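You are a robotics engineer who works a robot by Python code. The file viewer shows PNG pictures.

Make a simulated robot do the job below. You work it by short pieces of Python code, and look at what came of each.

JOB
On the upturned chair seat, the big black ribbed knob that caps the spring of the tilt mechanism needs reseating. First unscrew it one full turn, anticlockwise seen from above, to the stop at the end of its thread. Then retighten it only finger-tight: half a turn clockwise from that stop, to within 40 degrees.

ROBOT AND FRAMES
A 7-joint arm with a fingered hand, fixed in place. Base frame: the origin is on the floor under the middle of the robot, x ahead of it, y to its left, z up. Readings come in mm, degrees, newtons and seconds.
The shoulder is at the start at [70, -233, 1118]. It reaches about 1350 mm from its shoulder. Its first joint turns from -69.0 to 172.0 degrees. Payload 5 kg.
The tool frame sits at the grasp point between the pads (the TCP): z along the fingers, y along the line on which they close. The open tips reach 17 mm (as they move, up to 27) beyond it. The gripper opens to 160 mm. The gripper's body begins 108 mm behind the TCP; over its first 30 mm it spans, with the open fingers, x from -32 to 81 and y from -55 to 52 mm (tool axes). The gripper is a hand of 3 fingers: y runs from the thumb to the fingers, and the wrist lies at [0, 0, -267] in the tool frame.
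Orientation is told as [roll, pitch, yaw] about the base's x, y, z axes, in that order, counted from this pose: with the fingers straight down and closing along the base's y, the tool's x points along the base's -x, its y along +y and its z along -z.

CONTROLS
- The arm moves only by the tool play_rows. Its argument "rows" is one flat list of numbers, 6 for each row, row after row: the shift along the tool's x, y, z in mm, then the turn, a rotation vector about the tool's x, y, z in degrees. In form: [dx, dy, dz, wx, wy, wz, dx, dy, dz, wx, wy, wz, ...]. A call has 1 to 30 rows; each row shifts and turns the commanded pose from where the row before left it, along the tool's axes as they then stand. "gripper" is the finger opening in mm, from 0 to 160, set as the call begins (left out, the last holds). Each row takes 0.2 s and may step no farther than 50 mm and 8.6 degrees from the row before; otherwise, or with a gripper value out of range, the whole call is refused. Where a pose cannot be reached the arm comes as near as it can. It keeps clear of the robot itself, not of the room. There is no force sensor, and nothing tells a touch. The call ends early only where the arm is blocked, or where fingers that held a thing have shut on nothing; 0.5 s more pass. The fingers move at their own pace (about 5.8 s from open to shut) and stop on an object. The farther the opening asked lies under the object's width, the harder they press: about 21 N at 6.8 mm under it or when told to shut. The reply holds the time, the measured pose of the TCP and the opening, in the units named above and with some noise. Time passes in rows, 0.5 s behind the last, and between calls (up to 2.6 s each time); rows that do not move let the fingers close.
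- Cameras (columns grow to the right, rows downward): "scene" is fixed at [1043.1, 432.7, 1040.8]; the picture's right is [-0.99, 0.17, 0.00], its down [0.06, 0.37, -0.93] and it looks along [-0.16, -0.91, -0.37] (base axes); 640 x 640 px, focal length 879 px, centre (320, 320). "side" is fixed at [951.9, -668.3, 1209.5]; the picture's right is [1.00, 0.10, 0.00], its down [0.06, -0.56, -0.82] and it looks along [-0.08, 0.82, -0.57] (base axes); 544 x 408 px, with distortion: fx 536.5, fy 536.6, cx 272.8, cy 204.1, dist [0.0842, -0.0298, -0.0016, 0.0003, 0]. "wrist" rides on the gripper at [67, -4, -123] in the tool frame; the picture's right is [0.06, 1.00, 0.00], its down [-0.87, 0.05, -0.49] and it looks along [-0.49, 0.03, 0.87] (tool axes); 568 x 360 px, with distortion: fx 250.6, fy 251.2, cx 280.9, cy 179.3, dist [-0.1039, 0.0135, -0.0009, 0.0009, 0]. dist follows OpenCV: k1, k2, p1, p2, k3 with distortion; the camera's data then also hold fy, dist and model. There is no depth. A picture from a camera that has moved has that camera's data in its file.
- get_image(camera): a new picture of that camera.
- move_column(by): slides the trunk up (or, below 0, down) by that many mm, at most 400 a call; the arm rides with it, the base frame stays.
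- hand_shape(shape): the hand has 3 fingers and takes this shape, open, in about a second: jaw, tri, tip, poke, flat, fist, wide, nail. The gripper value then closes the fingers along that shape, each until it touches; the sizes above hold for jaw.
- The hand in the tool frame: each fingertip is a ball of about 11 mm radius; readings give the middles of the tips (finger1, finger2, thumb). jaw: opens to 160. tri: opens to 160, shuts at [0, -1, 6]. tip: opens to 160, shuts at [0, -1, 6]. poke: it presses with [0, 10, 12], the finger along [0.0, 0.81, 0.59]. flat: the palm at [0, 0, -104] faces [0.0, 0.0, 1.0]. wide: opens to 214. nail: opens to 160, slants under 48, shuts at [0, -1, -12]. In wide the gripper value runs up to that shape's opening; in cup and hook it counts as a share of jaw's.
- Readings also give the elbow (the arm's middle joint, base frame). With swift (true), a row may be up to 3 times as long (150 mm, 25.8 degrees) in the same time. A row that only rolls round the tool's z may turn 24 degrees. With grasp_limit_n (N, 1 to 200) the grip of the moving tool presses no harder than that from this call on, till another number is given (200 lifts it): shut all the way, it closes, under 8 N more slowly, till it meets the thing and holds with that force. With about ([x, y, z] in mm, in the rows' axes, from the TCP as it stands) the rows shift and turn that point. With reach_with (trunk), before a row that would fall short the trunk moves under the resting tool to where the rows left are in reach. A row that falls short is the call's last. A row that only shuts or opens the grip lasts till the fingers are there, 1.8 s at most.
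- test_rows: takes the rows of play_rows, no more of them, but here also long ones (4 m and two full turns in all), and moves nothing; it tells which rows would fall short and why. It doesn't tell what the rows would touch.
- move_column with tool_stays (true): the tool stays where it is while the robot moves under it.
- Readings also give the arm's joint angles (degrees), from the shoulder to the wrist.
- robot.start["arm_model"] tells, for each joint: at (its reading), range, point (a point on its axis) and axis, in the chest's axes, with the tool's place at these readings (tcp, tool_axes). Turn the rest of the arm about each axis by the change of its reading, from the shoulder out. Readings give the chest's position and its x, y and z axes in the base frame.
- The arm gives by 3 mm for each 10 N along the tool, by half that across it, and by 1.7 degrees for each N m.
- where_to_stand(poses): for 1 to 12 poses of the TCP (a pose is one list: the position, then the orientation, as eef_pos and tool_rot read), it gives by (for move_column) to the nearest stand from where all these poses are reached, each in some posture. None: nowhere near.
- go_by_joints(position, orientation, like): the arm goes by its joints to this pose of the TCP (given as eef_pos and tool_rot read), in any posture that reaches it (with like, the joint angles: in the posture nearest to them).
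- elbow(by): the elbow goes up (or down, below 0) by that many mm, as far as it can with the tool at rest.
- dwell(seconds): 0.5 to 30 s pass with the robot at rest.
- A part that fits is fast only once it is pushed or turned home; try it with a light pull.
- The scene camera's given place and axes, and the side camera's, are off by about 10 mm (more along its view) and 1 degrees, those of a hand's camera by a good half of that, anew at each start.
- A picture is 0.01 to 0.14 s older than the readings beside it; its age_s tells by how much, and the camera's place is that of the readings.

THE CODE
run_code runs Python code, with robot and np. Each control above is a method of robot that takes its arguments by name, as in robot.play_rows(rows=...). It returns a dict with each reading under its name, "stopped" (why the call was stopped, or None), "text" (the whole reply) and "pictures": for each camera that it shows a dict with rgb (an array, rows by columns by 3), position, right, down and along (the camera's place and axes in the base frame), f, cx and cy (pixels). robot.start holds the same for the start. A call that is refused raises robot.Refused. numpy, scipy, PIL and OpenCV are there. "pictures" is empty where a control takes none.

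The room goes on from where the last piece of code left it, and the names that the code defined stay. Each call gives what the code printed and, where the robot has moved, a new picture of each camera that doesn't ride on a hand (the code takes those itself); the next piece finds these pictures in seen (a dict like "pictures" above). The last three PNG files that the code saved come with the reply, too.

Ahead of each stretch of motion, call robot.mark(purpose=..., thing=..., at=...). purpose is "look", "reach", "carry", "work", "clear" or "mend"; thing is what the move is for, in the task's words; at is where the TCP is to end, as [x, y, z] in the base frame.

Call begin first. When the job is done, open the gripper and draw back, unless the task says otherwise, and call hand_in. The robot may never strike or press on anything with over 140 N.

Request:
begin()

```text
The code runs in /workdir/runs/start0.
clock: 0.0
eef_pos: [759.4, -253.1, 904.8]
tool_rot: [0.0, 0.0, 0.0]
grip_width: 159.9
shape: jaw
fingertips: [[15.3, 89.8, 7.3], [-15.3, 90.4, 6.9], [0.3, -91.7, 5.2]]
joint angles: [115.5, 41.1, -109.0, 103.8, -83.8, 17.7, 60.5]
elbow: [480.9, -575.5, 1300.2]
trunk travel left (down, up): [-508.0, 432.0]
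chest position: [4.3, -4.3, 1116.8]
chest axes: [[1.0, -0.0002, -0.0046], [0.0002, 1.0, 0.0041], [0.0046, -0.0041, 1.0]]
at 0 s; pictures: scene, side
```

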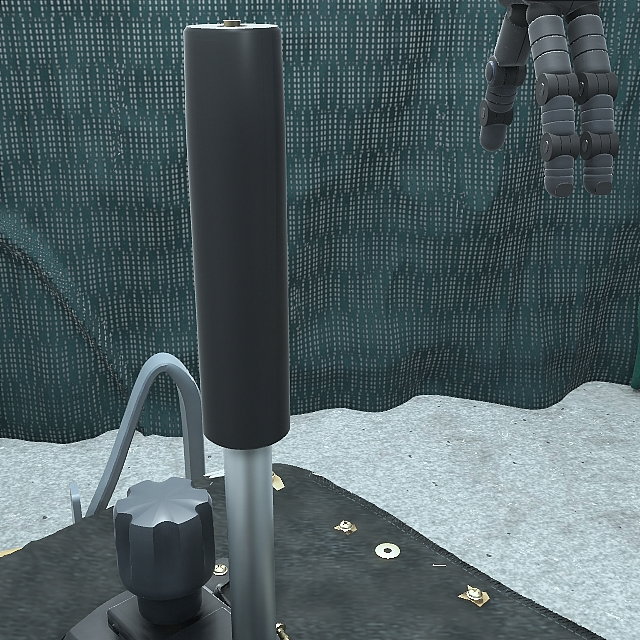

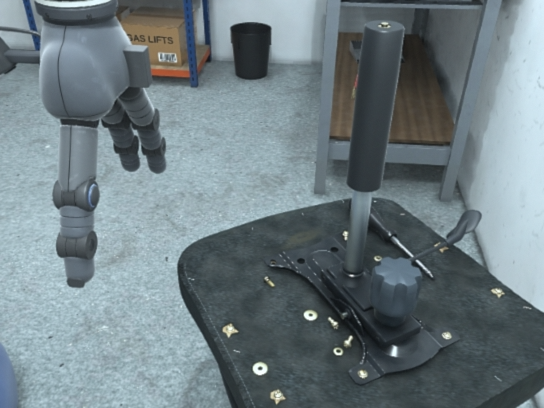

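```python
import cv2, json
from PIL import Image
print({k:v for k,v in robot.start.items() if k not in ('pictures',)})
P={}
for c in ['scene','side','wrist']:
    r=robot.get_image(camera=c)
    p=r['pictures'][c]; P[c]=p
    print(c,{k:v for k,v in p.items() if k!='rgb'})
def crop(p,x0,y0,x1,y1,s,name):
    im=Image.fromarray(np.asarray(p['rgb']).astype(np.uint8)).crop((x0,y0,x1,y1)).resize((int((x1-x0)*s),int((y1-y0)*s)),Image.BICUBIC); im.save(name)
crop(P['scene'],80,440,320,640,4,'a.png')
crop(P['side'],320,200,500,380,5,'b.png')
crop(P['wrist'],0,0,568,360,2,'c.png')
```

```text
{'stopped': None, 'text': 'clock: 0.0\neef_pos: [759.4, -253.1, 904.8]\ntool_rot: [0.0, 0.0, 0.0]\ngrip_width: 159.9\nshape: jaw\nfingertips: [[15.3, 89.8, 7.3], [-15.3, 90.4, 6.9], [0.3, -91.7, 5.2]]\njoint angles: [115.5, 41.1, -109.0, 103.8, -83.8, 17.7, 60.5]\nelbow: [480.9, -575.5, 1300.2]\ntrunk travel left (down, up): [-508.0, 432.0]\nchest position: [4.3, -4.3, 1116.8]\nchest axes: [[1.0, -0.0002, -0.0046], [0.0002, 1.0, 0.0041], [0.0046, -0.0041, 1.0]]', 'clock': 0.0, 'eef_pos': [759.4, -253.1, 904.8], 'tool_rot': [0.0, 0.0, 0.0], 'grip_width': 159.9, 'shape': 'jaw', 'fingertips': [[15.3, 89.8, 7.3], [-15.3, 90.4, 6.9], [0.3, -91.7, 5.2]], 'joint angles': [115.5, 41.1, -109.0, 103.8, -83.8, 17.7, 60.5], 'elbow': [480.9, -575.5, 1300.2], 'trunk travel left (down, up)': [-508.0, 432.0], 'chest position': [4.3, -4.3, 1116.8], 'chest axes': [[1.0, -0.0002, -0.0046], [0.0002, 1.0, 0.0041], [0.0046, -0.0041, 1.0]], 'arm_model': {'at': [115.46, 41.08, -109.02, 103.78, -83.83, 17.68, 60.5], 'range': [[-66.0, 170.0], [-23.0, 147.0], [-147.0, 147.0], [2.0, 144.0], [-84.0, 84.0], [-115.0, 115.0], [-172.0, 172.0]], 'point': [[64.9, -140.7, 1.4], [64.9, -228.6, 1.8], [179.3, -339.1, 57.3], [472.7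, -570.1, 186.0], [724.1, -227.9, 153.4], [749.7, -242.7, 63.9], [750.1, -243.1, 8.9]], 'axis': [[0.0, -1.0, 0.0041], [0.434, -0.0037, -0.9009], [0.6791, -0.6558, 0.3298], [-0.2173, 0.2495, 0.9437], [0.8266, -0.4671, 0.3139], [0.4928, 0.8702, -0.0027], [0.0079, -0.0075, -0.9999]], 'slides': [False, False, False, False, False, False, False], 'tcp': [751.8, -244.7, -202.8], 'tool_axes': [[-1.0, 0.0004, -0.0079], [0.0004, 1.0, -0.0075], [0.0079, -0.0075, -0.9999]]}}
scene {'position': array([1043.1,  432.7, 1040.8]), 'right': array([-0.9856,  0.1693,  0.    ]), 'down': array([ 0.0632,  0.3679, -0.9277]), 'along': array([-0.1571, -0.9143, -0.3733]), 'f': 879.2, 'cx': 320.0, 'cy': 320.0, 'age_s': 0.029}
side {'position': array([ 951.9, -668.3, 1209.5]), 'right': array([0.9953, 0.0973, 0.    ]), 'down': array([ 0.055 , -0.5631, -0.8246]), 'along': array([-0.0802,  0.8207, -0.5658]), 'f': 536.5, 'cx': 272.8, 'cy': 204.1, 'fy': 536.6, 'dist': array([ 0.0842, -0.0298, -0.0016,  0.0003,  0.    ]), 'model': 'radial', 'age_s': 0.046}
wrist {'position': array([ 693.7, -256.3, 1028.8]), 'right': array([-0.0609,  0.9981,  0.0018]), 'down': array([0.87  , 0.0522, 0.4903]), 'along': array([ 0.4892,  0.0314, -0.8716]), 'f': 250.6, 'cx': 280.9, 'cy': 179.3, 'fy': 251.2, 'dist': array([-0.1039,  0.0135, -0.0009,  0.0009,  0.    ]), 'model': 'radial', 'age_s': 0.03}
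at 0 s; pictures: a.png, b.png, c.png
```

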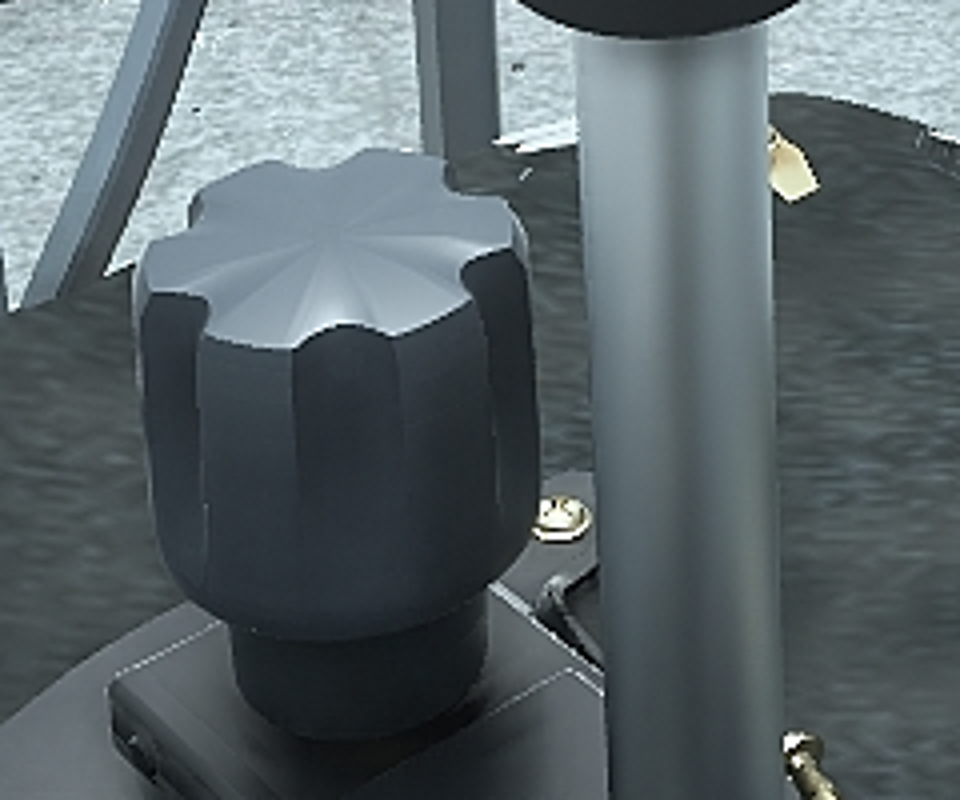

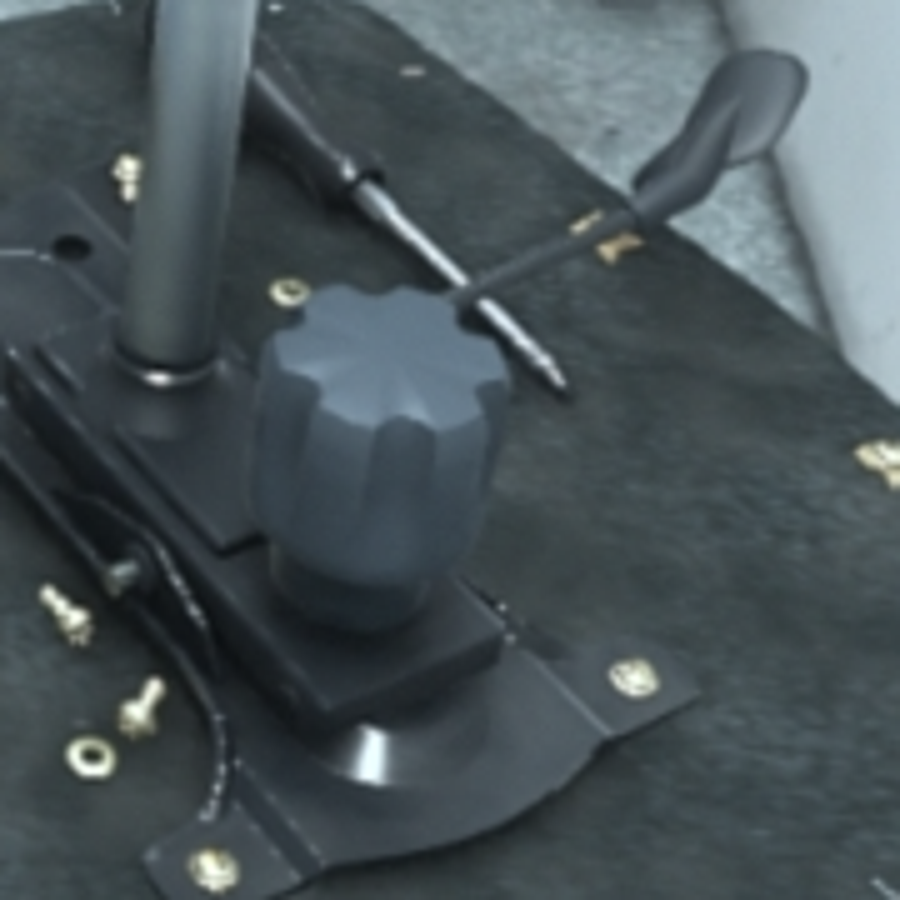

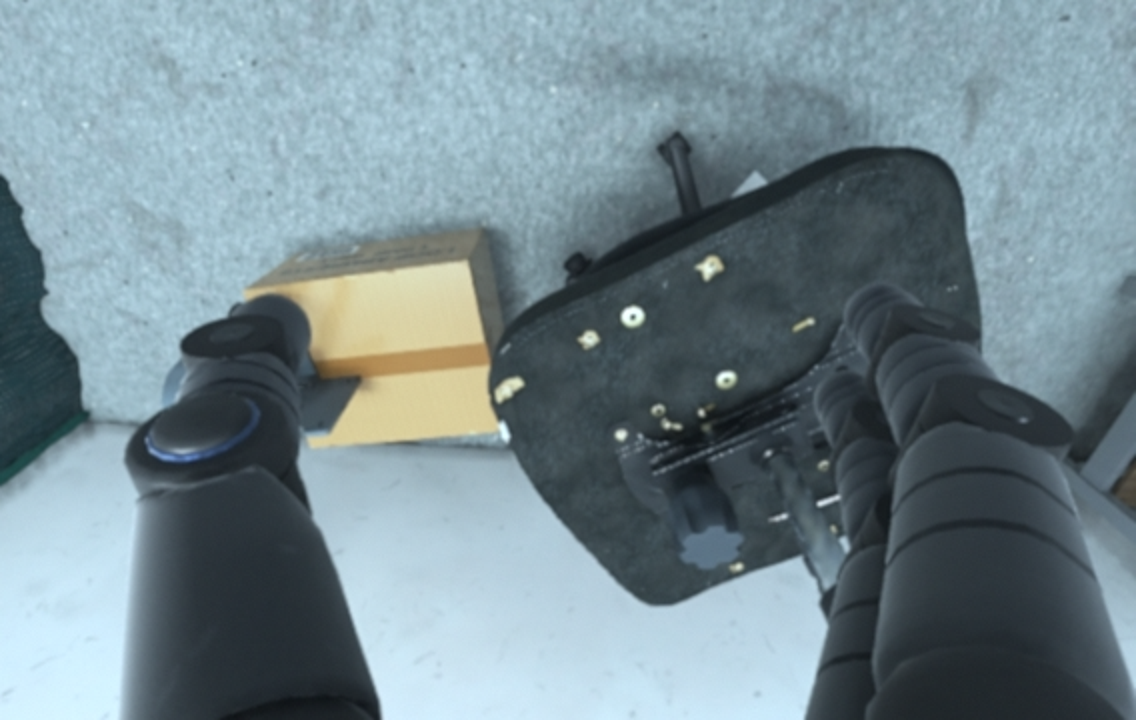

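```python
from scipy.spatial.transform import Rotation as Rot
from scipy.optimize import least_squares
def Kof(p): return np.array([[p['f'],0,p['cx']],[0,p.get('fy',p['f']),p['cy']],[0,0,1.]])
def ray(p,uv):
    d=np.array(p['dist'],float) if 'dist' in p else np.zeros(5)
    n=cv2.undistortPoints(np.array([[uv]],float),Kof(p),d)[0,0]
    v=n[0]*np.array(p['right'])+n[1]*np.array(p['down'])+np.array(p['along'])
    return np.array(p['position'],float),v/np.linalg.norm(v)
def proj(p,X):
    X=np.atleast_2d(np.array(X,float))
    R=np.array([p['right'],p['down'],p['along']])
    Y=(X-np.array(p['position']))@R.T
    d=np.array(p['dist'],float) if 'dist' in p else np.zeros(5)
    return cv2.projectPoints(Y,np.zeros(3),np.zeros(3),Kof(p),d)[0][:,0]
def tri(obs):
    A=np.zeros((3,3));b=np.zeros(3)
    for p,uv in obs:
        o,v=ray(p,uv);M=np.eye(3)-np.outer(v,v);A+=M;b+=M@o
    X=np.linalg.solve(A,b)
    return X,[ (proj(p,X)[0]-uv).round(1) for p,uv in obs]
S,D,W=P['scene'],P['side'],P['wrist']
print('knob top',tri([(S,(80+332/4,440+235/4)),(D,(320+390/5,200+350/5)),(W,(355.5,274))]))
print('knob top',tri([(S,(80+332/4,440+235/4)),(D,(320+390/5,200+350/5))]))
print('col top',tri([(S,(232,22)),(D,(384.5,24))]))
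print('washer',tri([(S,(387,550)),(D,(260,369)),(W,(316,158))]))
print('tnut',tri([(S,(474,595)),(D,(230,330)),(W,(354.5,133.5))]))
print('tnut',tri([(S,(345,526)),(D,(277,396)),(W,(294,169.5))]))
print('bolt',tri([(S,(220,569.5)),(D,(362.5,374)),(W,(310.5,217.5))]))
R0=np.array([[-1,0,0],[0,1,0],[0,0,-1.]])
def Rtool(rpy): return Rot.from_euler('xyz',rpy,degrees=True).as_matrix()@R0
st=robot.start
tips=np.array(st['eef_pos'])+np.array(st['fingertips'])@Rtool(st['tool_rot']).T
print(tips,proj(S,tips),proj(D,tips))
crop(S,460,0,640,220,4,'a.png')
crop(D,0,0,200,310,3,'b.png')
crop(D,160,0,544,408,2.5,'c.png')
```

```text
knob top (array([1067.41560094,  -88.04347763,  708.72835667]), [array([-8.3, -4.7]), array([-2. ,  0.6]), array([ 1.2, -1.9])])
knob top (array([1066.22684005,  -85.13669165,  707.09611794]), [array([-6.4, -0.5]), array([-3.2,  0. ])])
col top (array([1016.02812758,    4.39732566, 1017.3777722 ]), [array([-11.6,  -0.9]), array([-4.5,  0.2])])
washer (array([ 886.24190386, -172.26149995,  582.11444129]), [array([-5.7, -3.4]), array([0.8, 0. ]), array([ 1.6, -3. ])])
tnut (array([ 832.19241507, -104.98701153,  581.26305674]), [array([-6.5, -3.3]), array([0.9, 0.6]), array([ 2.3, -3. ])])
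tnut (array([ 914.18697126, -213.19478263,  581.62597579]), [array([-5.1, -3.5]), array([ 0.8, -0.1]), array([ 1.4, -2.9])])
bolt (array([1028.81194259, -167.34234142,  584.91876858]), [array([-6.7, -4.1]), array([-0.2, -0.7]), array([ 0.9, -2.7])])
[[ 744.1 -163.3  897.5]
 [ 774.7 -162.7  897.9]
 [ 759.1 -344.8  899.6]] [[583.99802129 176.65322775]
 [544.96995988 177.87059855]
 [481.30702515 131.80098077]] [[132.76599107 169.82243489]
 [159.66466153 170.68592536]
 [ 82.1842033  278.59490131]]
at 0 s; pictures: a.png, b.png, c.png
```

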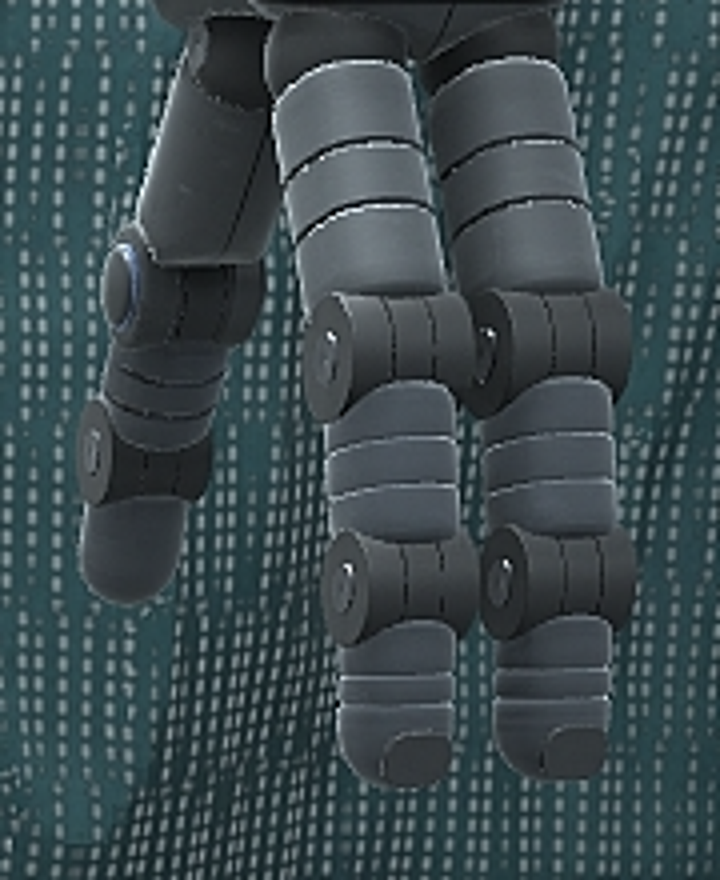

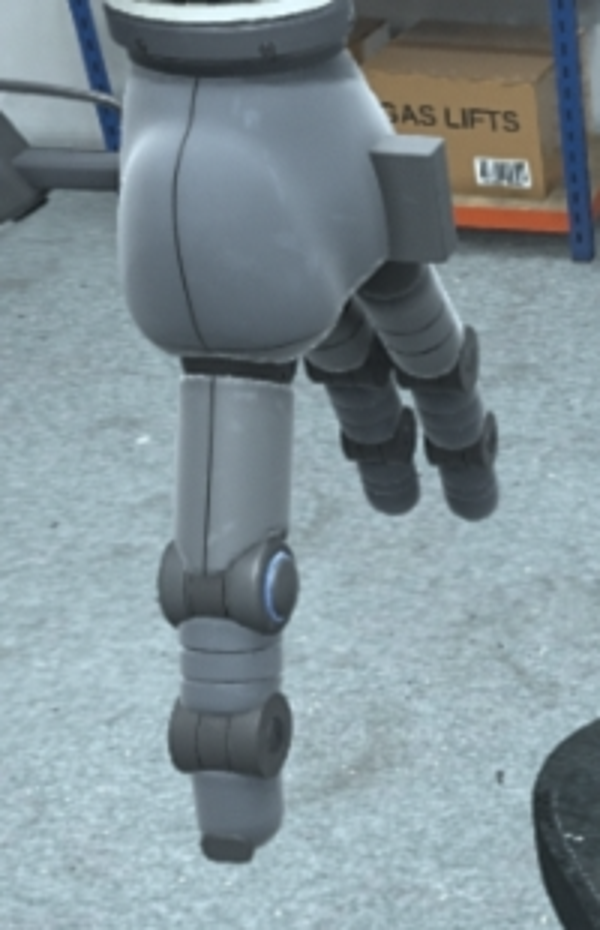

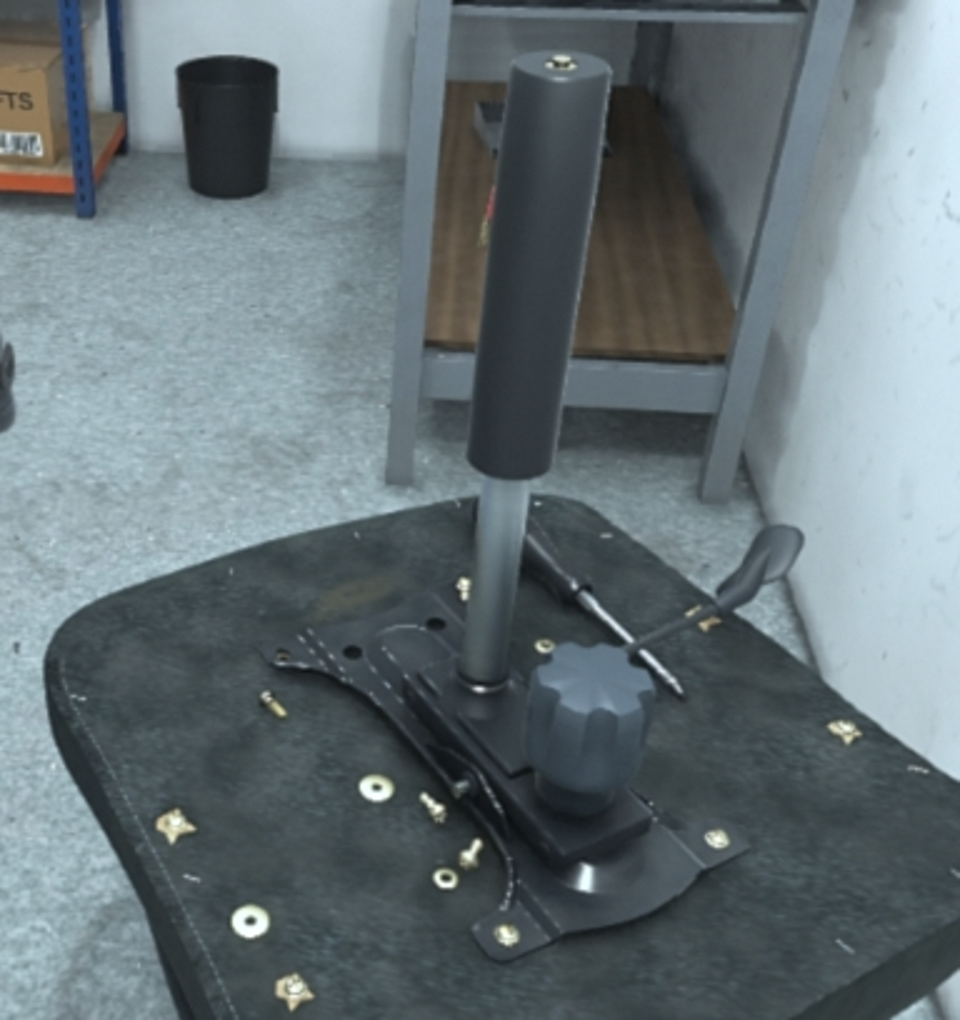

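```python
def adj(p,e):
    q=dict(p); R=Rot.from_rotvec(np.radians(e[3:6])).as_matrix()
    q['position']=np.array(p['position'])+e[:3]
    for k in ('right','down','along'): q[k]=R@np.array(p[k])
    return q
def adjw(p,e,Rt):
    return adj(p,np.r_[Rt@e[:3],Rt@e[3:6]])
obs={ 'knob':[('S',(163,498.75)),('D',(398,270)),('W',(355.5,274))],
 'col':[('S',(232,22)),('D',(384.5,24))],
 'washer':[('S',(387,550.5)),('D',(260,368.6)),('W',(316,158.3))],
 'tnut':[('S',(474,594)),('D',(230,329.5)),('W',(354.5,133.5))],
 'tnut2':[('S',(345,526)),('D',(277.5,396)),('W',(294,169.5))],
 'bolt':[('S',(220,569)),('D',(362.5,374)),('W',(310.5,217.5))],
 'washer2':[('D',(310.4,315.2)),('W',(363,189.5))],
 'nut':[('D',(338,351.4)),('W',(329,205.3))],
}
known=[('S',tips[0],(598,183)),('S',tips[1],(559,183)),('S',tips[2],(492.5,138.7)),('D',tips[0],(130.3,162.7)),('D',tips[1],(156.7,164)),('D',tips[2],(79.3,271.7))]
names=list(obs)
def cams(x): return {'S':adj(S,x[0:6]),'D':adj(D,x[6:12]),'W':adjw(W,x[12:18],R0)}
def res(x):
    C=cams(x); r=[x[0:3]/8,x[3:6]/.7,x[6:9]/8,x[9:12]/.7,x[12:15]/4,x[15:18]/.4]
    for i,n in enumerate(names):
        for c,uv in obs[n]: r.append((proj(C[c],x[18+3*i:21+3*i])[0]+.5-uv)/.7)
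    for c,X,uv in known: r.append((proj(C[c],X)[0]+.5-uv)/1.2)
    return np.concatenate(r)
C0=cams(np.zeros(18))
x0=np.r_[np.zeros(18),np.concatenate([tri([(C0[c],uv) for c,uv in obs[n]])[0] for n in names])]
sol=least_squares(res,x0); x=sol.x
cov=np.linalg.inv(sol.jac.T@sol.jac); sd=np.sqrt(np.diag(cov))
np.set_printoptions(suppress=True,precision=2,linewidth=150)
print(x[:18].reshape(3,6),sol.cost)
for i,n in enumerate(names): print(n,x[18+3*i:21+3*i],sd[18+3*i:21+3*i])
C=cams(x)
K=x[18:21]
for yaw in (0,30,90,180,-150):
    try: print(yaw,robot.where_to_stand(poses=[[K[0],K[1],685,0,0,yaw]])['text'])
    except Exception as e: print(e)
d=R0.T@(np.array([K[0],K[1],760])-np.array(st['eef_pos']))
r=robot.test_rows(rows=[*d,0,0,-15, 0,0,75,0,0,0, 0,0,0,0,0,-90, 0,0,0,0,0,-90,0,0,0,0,0,-20]); print(r)
```

```text
[[ 9.39 -0.65 -1.15 -0.45  0.08  0.07]
 [-0.41  1.18 -3.64 -0.36 -0.56  0.04]
 [ 1.35 -1.7  -0.72  0.12  0.12  0.14]] 3.586435219577
knob [1072.11  -92.66  706.86] [2.5  2.26 2.71]
col [1019.04  -20.36 1018.28] [2.16 6.09 2.1 ]
washer [ 890.51 -178.35  580.7 ] [2.36 2.11 2.75]
tnut [ 835.78 -111.62  580.4 ] [2.35 2.14 2.7 ]
tnut2 [ 918.86 -219.68  580.59] [2.4  2.12 2.82]
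bolt [1033.32 -173.5   583.35] [2.77 2.27 3.2 ]
washer2 [956.8  -69.07 580.2 ] [2.76 3.11 4.11]
nut [ 999.76 -136.32  581.29] [2.83 2.83 3.92]
0 by: -100.0
30 by: -100.0
90 by: -100.0
180 by: -100.0
-150 by: -100.0
{'stopped': None, 'text': 'every row is in reach\nfingertips at the last pose, as now bent (base frame): [[1136.0, -156.0, 680.0], [1111.0, -173.0, 680.0], [1019.0, -16.0, 682.0]]', 'every row is in reach': '', 'fingertips at the last pose, as now bent (base frame)': [[1136.0, -156.0, 680.0], [1111.0, -173.0, 680.0], [1019.0, -16.0, 682.0]], 'pictures': {}}
at 0 s; pictures: scene, side
```

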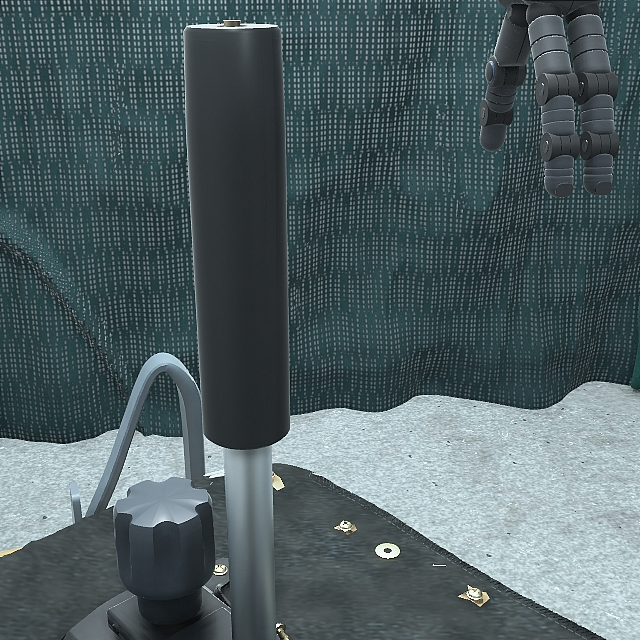

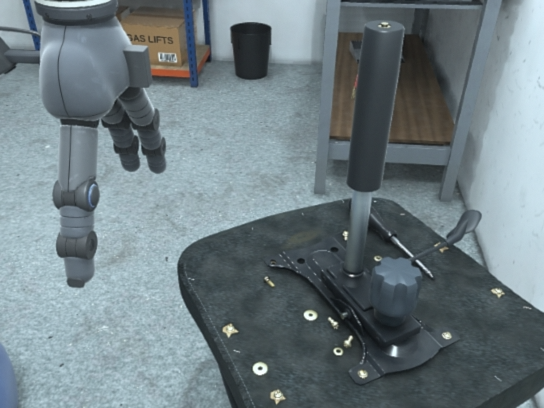

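```python
def avg(c,n=6):
    ims=[robot.get_image(camera=c)['pictures'][c] for _ in range(n)]
    q=dict(ims[-1]); q['rgb']=np.mean([np.asarray(i['rgb'],float) for i in ims],0)
    for k in ('position','right','down','along'): q[k]=np.mean([i[k] for i in ims],0)
    return q
S0,D0,W0=avg('scene'),avg('side'),avg('wrist')
def gcrop(p,x0,y0,x1,y1,s,name,g=0.7,pts=None,grid=10):
    a=(255*(np.asarray(p['rgb'],float)/255)**g).astype(np.uint8)
    im=np.array(Image.fromarray(a).crop((x0,y0,x1,y1)).resize((int((x1-x0)*s),int((y1-y0)*s)),Image.BICUBIC))
    if pts is not None:
        for col,pp in pts:
            for u,v in pp:
                if abs(u)<5000 and abs(v)<5000: cv2.circle(im,(int(round((u+.5-x0)*s)),int(round((v+.5-y0)*s))),1,col,-1)
    Image.fromarray(im).save(name)
gcrop(S0,100,465,230,635,6,'a.png')
gcrop(D0,330,240,440,340,9,'b.png')
gcrop(W0,310,210,430,310,8,'c.png')
g=S0['rgb'].mean(2)
for v in (40,100,200,300,400,430,460,500,560,620):
    row=g[v-2:v+3].mean(0); print(v,[(u,int(row[u])) for u in range(178,236) if abs(row[u+1]-row[u])>12][-4:],[(u,int(row[u])) for u in range(265,296) if abs(row[u+1]-row[u])>12][:4])
g=D0['rgb'].mean(2)
for v in (35,60,100,140,180,200,230,260):
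    print(v,g[v,340:410].astype(int))
```

```text
40 [(182, 109), (183, 130), (184, 166), (185, 116)] [(280, 81), (281, 128), (282, 110), (285, 46)]
100 [(183, 143), (184, 63), (185, 194), (186, 116)] [(282, 68), (283, 93), (284, 110), (288, 66)]
200 [(187, 56), (189, 102), (190, 156), (191, 99)] [(285, 75), (286, 122), (292, 57), (294, 66)]
300 [(193, 55), (194, 40), (195, 144), (196, 119)] [(286, 65), (288, 89), (289, 35), (290, 65)]
400 [(199, 83), (200, 96), (201, 152), (202, 94)] [(288, 71), (289, 124)]
430 [(201, 76), (202, 110), (203, 131), (204, 87)] [(287, 48), (288, 93), (289, 160), (290, 219)]
460 [(204, 128), (205, 206), (207, 184), (223, 203)] [(271, 155), (272, 220)]
500 [(210, 121), (211, 138), (224, 71), (225, 84)] [(271, 150), (272, 190), (273, 45)]
560 [(214, 40), (215, 83), (227, 124), (228, 89)] []
620 [(230, 117), (231, 62)] []
35 [ 60  64  65  62  57  57  57  60  61  63  63  62  63  62  62  59  56  54  56  59  60  62  69  80  70  63  61  59  59  59  60  61  62  63  64  66  69
  72  75  78  81  84  87  88  89  90  90  90  88  88  86  85  83  82  81  79  78  78  76  76  76  80  99 120  59  30  34  34  33  33]
60 [65 61 62 65 68 71 69 67 66 63 60 59 61 63 65 69 76 49 46 72 69 59 55 54 53 53 53 53 53 54 55 57 59 60 63 65 67 69 71 72 74 74 75 75 74 73 73 72 72
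 72 71 70 70 70 69 70 70 73 81 99 94 47 26 37 40 35 35 35 37 37]
100 [93 92 88 83 81 79 79 78 77 76 77 80 81 83 88 74 58 53 51 49 49 49 50 50 52 53 54 55 56 57 58 60 60 62 62 63 63 63 63 63 63 63 62 62 62 62 63 63 63
 63 65 67 77 95 96 72 65 66 68 68 67 66 63 61 61 63 65 67 67 66]
140 [63 60 60 62 62 61 60 60 56 59 83 68 55 50 49 48 48 49 49 50 51 52 53 54 55 56 57 57 58 59 59 59 59 59 58 59 58 58 58 58 59 59 60 61 63 67 76 95 96
 71 65 63 61 59 58 57 57 55 56 57 58 60 62 64 64 63 60 59 59 57]
180 [100 100 100 101 103 106  91  65  53  50  48  46  46  47  48  48  50  51  51  52  54  54  55  55  55  54  55  54  55  55  55  55  54  55  55  55  55
  57  59  63  74  94  94  83  84  88  89  89  88  86  83  82  82  82  85  86  85  87  87  85  82  79  81  83  84  83  80  78  78  77]
200 [ 91  95 115  90  67  62  60  60  65  64  54  85 123 124 125 128 132 137 140 141 139 136 136 136 138 139 139 143 148 160 163 123  80  81 101  99  82
  75  73  73  75  74  78  85  85  88  82  79  81  86  95  99 111 124 137 142 143 147 146 140 137 136 141 143 139 137 137 133 135 133]
230 [ 67  69  65  60  73  75  61  65  72  76  83  91 100 106 107 107 106 103  99  93  87  80  80  81  82  86  87  61  34  29  30  29  27  28  29  31  35
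  34  32  34  39  43  46  54  67  84  99  97  80  75  69  67  68  71  77  78  70  67  65  65  64  65  65  66  68  70  73  73  72  73]
260 [ 73  72  66  60  61  69  73  77  82  86  87  86  84  81  78  74  69  64  61  57  55  58  59  51  49  50  51  52  53  52  53  55  57  54  64 120 175
 190 179 154 123 111 111 113 113 114 114 115 115 115 115 115 113 113 114 113 114 115 116 116 116 116 116 116 117 117 117 117 113 104]
at 0 s; pictures: a.png, b.png, c.png
```

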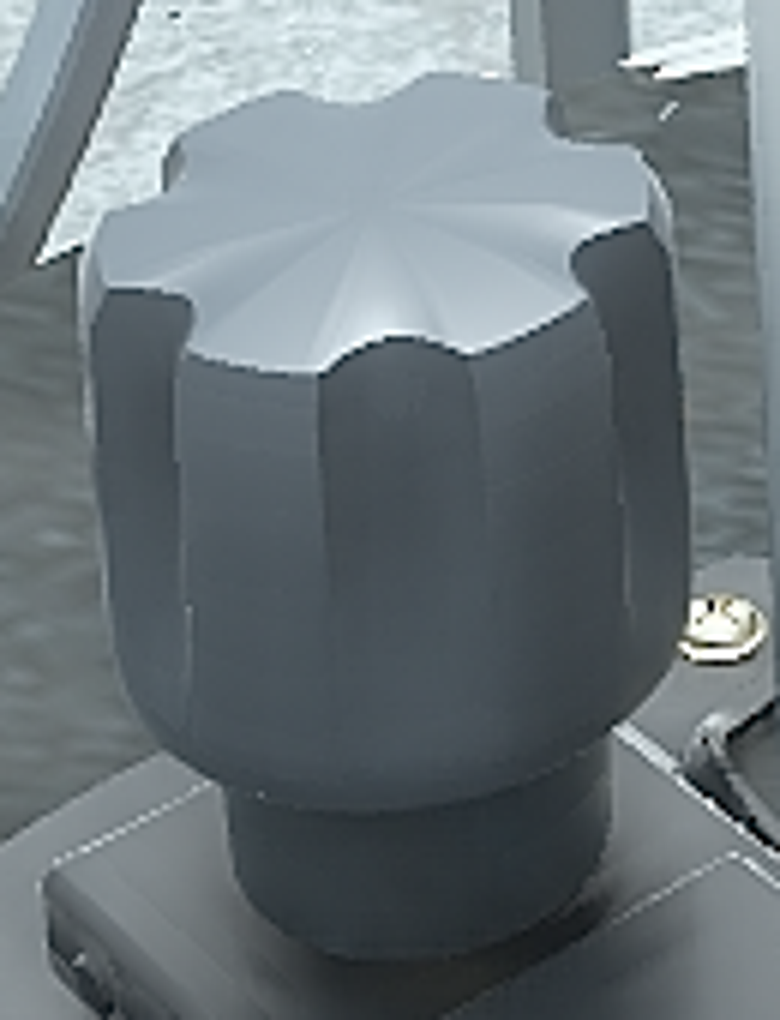

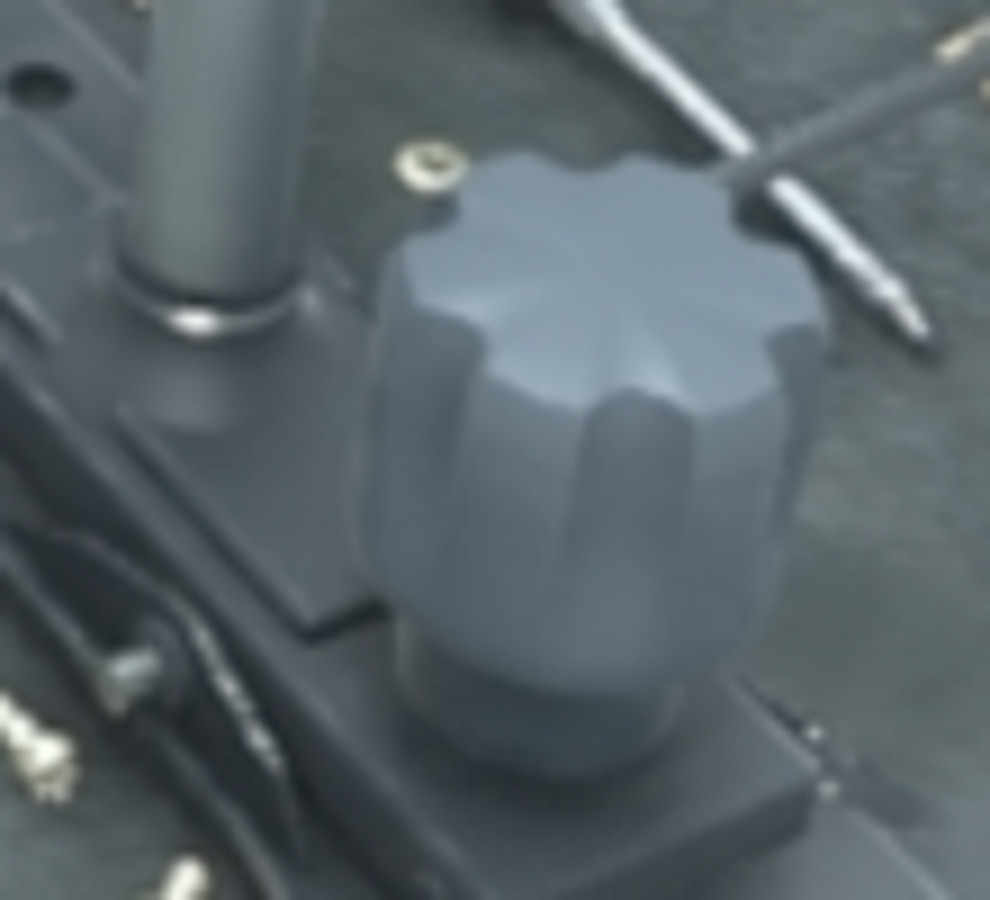

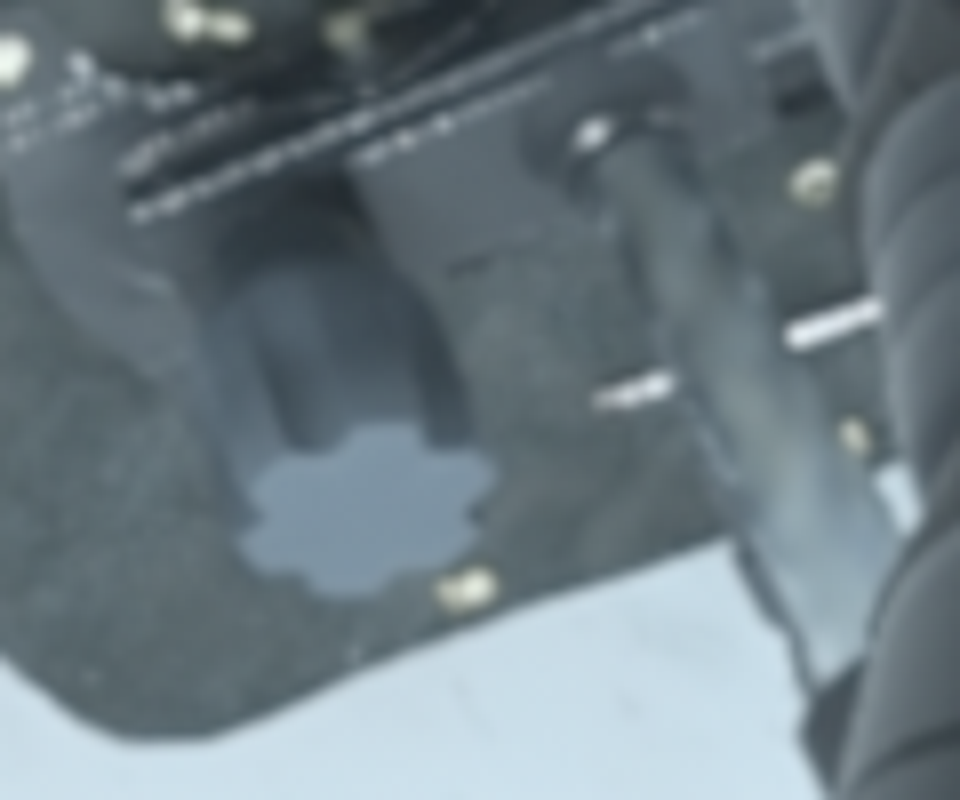

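```python
cS=np.array([(320,374),(472,354),(590,294),(648,222),(637,150),(547,90),(430,72),(290,90),(178,143),(105,213),(105,289),(188,352)])/6+(100,465)
cD={6:(588,406),7:(698,413),8:(781,382),9:(820,322),10:(795,252),11:(730,190),0:(635,157),1:(528,153),3:(405,240),4:(418,305),5:(485,368)}
cD={k:np.array(v)/9+(330,240) for k,v in cD.items()}
def corners(c,r,ph,hw,tilt=(0,0)):
    a=np.radians(np.array([ph+60*(i//2)+(-hw if i%2==0 else hw) for i in range(12)]))
    Rk=Rot.from_rotvec(np.radians([tilt[0],tilt[1],0])).as_matrix()
    return c+np.c_[r*np.cos(a),r*np.sin(a),0*a]@Rk.T
edges=[('S',0,(184.3,40.5)),('S',0,(282.5,40.5)),('S',0,(190,200.5)),('S',0,(286.8,200.5)),('S',0,(201.3,400.5)),('S',0,(289.6,400.5)),('S',0,(195.3,300.5)),('S',0,(288.7,300.5)),
('S',1,(224,460.5)),('S',1,(272,460.5)),('S',1,(228.3,560.5)),('S',1,(273,500.5)),('S',1,(231,620.5)),
('D',0,(363,35.5)),('D',0,(405.3,35.5)),('D',0,(359.2,60.5)),('D',0,(401.2,60.5)),('D',0,(354.5,100.5)),('D',0,(395.3,100.5)),('D',0,(350.2,140.5)),('D',0,(389.3,140.5)),('D',0,(346,180.5)),('D',0,(383.2,180.5)),('D',1,(351.5,200.5)),('D',1,(371.7,200.5)),('D',1,(367.7,230.5))]
kedges=[('S',0,(100+80/6,465+320/6)),('S',0,(100+678/6,465+300/6)),('S',0,(100+100/6,465+570/6)),('S',0,(100+692/6,465+540/6)),('S',1,(100+226/6,465+820/6)),('S',1,(100+613/6,465+780/6)),
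('D',0,(330+374/9,240+340/9)),('D',0,(330+360/9,240+500/9)),('D',0,(330+818/9,240+400/9)),('D',1,(330+396/9,240+650/9)),('D',1,(330+684/9,240+700/9))]
def linedist(p,uv,c,ax):
    o,v=ray(p,np.array(uv)-.5); n=np.cross(v,ax); return abs((c-o)@n)/np.linalg.norm(n)
obs['knob']=[('W',(310+367/8,210+510/8))]
obs['nut2']=[('D',(330+431/9,240+166/9)),('W',(310+814/8,210+182/8))]
names=list(obs); n0=18+3*len(names)
def axis(t): return Rot.from_rotvec(np.radians([t[0],t[1],0])).apply([0,0,1.])
def res2(x):
    C=cams(x); r=[res(x)]
    kc=x[18:21]; ct=x[21:24]
    rr,ph,hw,t0,t1,R1,R2,u0,u1,r1,r2=x[n0:n0+11]
    cs=corners(kc,rr,ph,hw,(t0,t1))
    r.append(((proj(C['S'],cs)+.5-cS)/.7).ravel())
    for k,v in cD.items(): r.append((proj(C['D'],cs[k])[0]+.5-v)/.9)
    r.append([(linedist(C[c],uv,ct,axis((u0,u1)))-(r1,r2)[k])/.6 for c,k,uv in edges])
    r.append([(linedist(C[c],uv,kc,axis((t0,t1)))-(R1,R2)[k])/.6 for c,k,uv in kedges])
    r.append(np.array([t0,t1,u0,u1])/4)
    return np.concatenate(r)
x0=np.r_[x,tri([(C[c],uv) for c,uv in obs['nut2']])[0],32,95,15,0,0,34,23,0,0,25,14]
sol=least_squares(res2,x0); x2=sol.x; sd=np.sqrt(np.diag(np.linalg.inv(sol.jac.T@sol.jac)))
print(x2[:18].reshape(3,6),sol.cost)
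for i,n in enumerate(names): print(n,x2[18+3*i:21+3*i],sd[18+3*i:21+3*i])
print(x2[n0:],sd[n0:]); print(sol.fun[-45:])
C=cams(x2)
```

```text
[[10.16 -0.72 -2.2  -0.54  0.1   0.  ]
 [-0.39  1.52 -4.56 -0.28 -0.6   0.11]
 [ 0.92 -1.64 -0.13  0.05  0.1   0.15]] 19.551652323856985
knob [1072.29  -91.76  705.75] [2.44 1.9  2.49]
col [1019.17  -19.56 1018.03] [2.08 3.6  2.03]
washer [ 890.64 -178.    581.39] [2.32 1.91 2.51]
tnut [ 836.03 -111.35  580.98] [2.29 1.97 2.46]
tnut2 [ 918.92 -219.28  581.34] [2.37 1.91 2.58]
bolt [1033.22 -173.06  584.17] [2.72 2.05 2.93]
washer2 [956.59 -69.14 581.44] [2.72 2.91 3.79]
nut [ 999.52 -136.1   582.33] [2.8  2.62 3.69]
nut2 [1069.76   78.44  583.18] [3.52 4.4  4.67]
[30.94 93.65 15.41  0.14 -0.14 33.4  22.84  0.    0.06 24.91 14.14] [0.26 0.37 0.29 0.48 0.42 0.31 0.33 1.25 0.39 0.21 0.24]
[ 0.27  0.13  0.3   0.53 -2.21 -1.14  0.42  0.38  0.35  0.14  0.7   0.72 -0.32 -0.05  0.08 -0.01  0.21 -1.98 -0.43  0.01 -0.63  0.64  0.23  0.58
  0.8   0.43  1.    0.4  -0.41  0.1   0.28  0.03  1.09  0.45 -0.53  0.12  0.47 -2.   -0.33  0.23  0.17  0.04 -0.04  0.    0.02]
at 0 s; pictures: none, as the robot has not moved
```

```python
K=x2[18:21].copy(); COL=x2[21:24].copy()
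def Rz(a): return Rot.from_euler('z',a,degrees=True).as_matrix()
def rpy(R): return Rot.from_matrix(R@R0.T).as_euler('xyz',degrees=True)
def mkrows(p,R,poses):
    rows=[]
    for q,Q in poses:
        rows+=list(R.T@(q-p))+list(np.degrees(Rot.from_matrix(R.T@Q).as_rotvec())); p,R=q,Q
    return [float(v) for v in rows]
def prof(n,ramp=3):
    w=np.array([min(1,(i+.5)/ramp,(n-i-.5)/ramp) for i in range(n)]); return np.cumsum(w)/w.sum()
def Rhand(yaw,lean=0,ldir=0):
    # wrist leans toward tool azimuth ldir (0: +x camera, 90: +y fingers)
    d=R0@np.array([np.cos(np.radians(ldir)),np.sin(np.radians(ldir)),0])
    return Rz(yaw)@Rot.from_rotvec(np.radians(lean)*np.cross([0,0,1],d)).as_matrix()@R0
cmd=[np.array(st['eef_pos']),Rtool(st['tool_rot'])]
for lean,ld in ((0,0),(4,0),(8,0),(12,0),(8,30),(8,45),(12,45)):
    poses=[(np.array([1030,-170,770.]),Rhand(85)),(np.r_[K[:2],740],Rhand(85,lean,ld))]+[(np.r_[K[:2],688],Rhand(y,lean,ld)) for y in (85,65,120,150,180,195)]
    print(lean,ld,robot.test_rows(rows=mkrows(*cmd,poses))['text'])
am=st['arm_model']
def fk(q,r=st):
    T=np.eye(4);pts=[];axs=[]
    for i in range(7):
        p=np.array(am['point'][i]);a=np.array(am['axis'][i]);a=a/np.linalg.norm(a)
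        pts.append(T[:3,:3]@p+T[:3,3]);axs.append(T[:3,:3]@a)
        M=np.eye(4);M[:3,:3]=Rot.from_rotvec(a*np.radians(q[i]-am['at'][i])).as_matrix();M[:3,3]=p-M[:3,:3]@p;T=T@M
    A=np.array(r['chest axes']).T;c=np.array(r['chest position'])
    return np.array(pts)@A.T+c,np.array(axs)@A.T,A@(T[:3,:3]@am['tcp']+T[:3,3])+c,A@T[:3,:3]@np.array(am['tool_axes']).T
print(fk(st['joint angles']))
def circ(c,r,n=90): 
    a=np.linspace(0,2*np.pi,n); return np.array(c)+np.c_[r*np.cos(a),r*np.sin(a),0*a]
for z in (755,760,765,770,775): print(z,proj(C['S'],circ([*COL[:2],z],25))[:,1].max(),proj(C['D'],circ([*COL[:2],z],25))[:,1].max())
def totool(X,r): return Rtool(r['tool_rot']).T@(X-np.array(r['eef_pos']))
for n,a,b in (('f2dip',(400,588),(461,440)),('f2pip',(390,355),(438,360)),('tdip',(146,453),(231,735)),('tpip',(182,287),(229,585))):
    X,e=tri([(C['S'],np.array(a)/4+(459.5,-.5)),(C['D'],np.array(b)/3-.5)]); print(n,totool(X,st),e)
```

```text
0 0 every row is in reach
fingertips at the last pose, as now bent (base frame): [[1110.0, -173.0, 683.0], [1081.0, -181.0, 683.0], [1048.0, -1.0, 685.0]]
4 0 would fall short: row 6, 7, 8 (row 6: joint 3 at its end (1 is at the shoulder); short by 1.0 mm and 31.0 degrees; another posture of the arm reaches the last pose; with reach_with the robot looks for a place from which the rows are in reach)
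fingertips at the last pose, as now bent (base frame): [[1109.0, -173.0, 682.0], [1080.0, -181.0, 684.0], [1048.0, -1.0, 685.0]]
8 0 would fall short: row 5, 6, 7, 8 (row 5: joint 3 at its end (1 is at the shoulder); short by 1.0 mm and 7.0 degrees; another posture of the arm reaches the last pose; with reach_with the robot looks for a place from which the rows are in reach)
fingertips at the last pose, as now bent (base frame): [[1109.0, -173.0, 681.0], [1080.0, -181.0, 685.0], [1048.0, -1.0, 685.0]]
12 0 would fall short: row 5, 6, 7, 8 (row 5: joint 3 at its end (1 is at the shoulder); short by 2.0 mm and 7.0 degrees; another posture of the arm reaches the last pose; with reach_with the robot looks for a place from which the rows are in reach)
fingertips at the last pose, as now bent (base frame): [[1108.0, -174.0, 680.0], [1080.0, -181.0, 686.0], [1047.0, -1.0, 685.0]]
8 30 would fall short: row 6, 7, 8 (row 6: joint 3 at its end (1 is at the shoulder); short by 1.0 mm and 8.0 degrees; another posture of the arm reaches the last pose; with reach_with the robot looks for a place from which the rows are in reach)
fingertips at the last pose, as now bent (base frame): [[1108.0, -173.0, 675.0], [1080.0, -181.0, 678.0], [1048.0, -1.0, 691.0]]
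8 45 would fall short: row 7, 8 (row 7: joint 3 at its end (1 is at the shoulder); short by 1.0 mm and 22.0 degrees; another posture of the arm reaches the last pose; with reach_with the robot looks for a place from which the rows are in reach)
fingertips at the last pose, as now bent (base frame): [[1108.0, -172.0, 672.0], [1080.0, -180.0, 675.0], [1048.0, -1.0, 694.0]]
12 45 would fall short: row 7, 8 (row 7: joint 3 at its end (1 is at the shoulder); short by 1.0 mm and 23.0 degrees; another posture of the arm reaches the last pose; with reach_with the robot looks for a place from which the rows are in reach)
fingertips at the last pose, as now bent (base frame): [[1107.0, -172.0, 667.0], [1079.0, -180.0, 672.0], [1049.0, -1.0, 698.0]]
(array([[  69.18, -145.02, 1117.32],
       [  69.16, -232.92, 1117.36],
       [ 183.72, -343.72, 1171.95],
       [ 477.5 , -575.41, 1298.53],
       [ 728.81, -233.08, 1266.5 ],
       [ 754.09, -247.45, 1176.84],
       [ 754.28, -247.57, 1121.83]]), array([[-0.  , -1.  ,  0.  ],
       [ 0.43, -0.  , -0.9 ],
       [ 0.68, -0.66,  0.32],
       [-0.21,  0.25,  0.95],
       [ 0.83, -0.47,  0.31],
       [ 0.49,  0.87, -0.  ],
       [ 0.  , -0.  , -1.  ]]), array([ 755.18, -248.11,  910.12]), array([[-1.,  0.,  0.],
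       [ 0.,  1., -0.],
       [-0., -0., -1.]]))
755 511.62396739786857 219.06454414751173
760 504.1051932727046 216.20556480438805
765 496.5312054462254 213.32487972931443
770 488.90139348896787 210.42219881833554
775 481.21513793983536 207.49722624560428
f2dip [-15.13  84.92 -18.45] [array([-0.5,  0.5]), array([-0.3, -0.4])]
f2pip [-15.52  71.04 -57.31] [array([-1.2,  1.4]), array([-0.8, -1. ])]
tdip [ -0.3  -85.31 -18.29] [array([-0.3,  0.4]), array([-0.4, -0.4])]
tpip [ -0.9  -68.71 -56.35] [array([-0.1,  0.2]), array([-0.2, -0.2])]
at 0 s; pictures: scene, side
```

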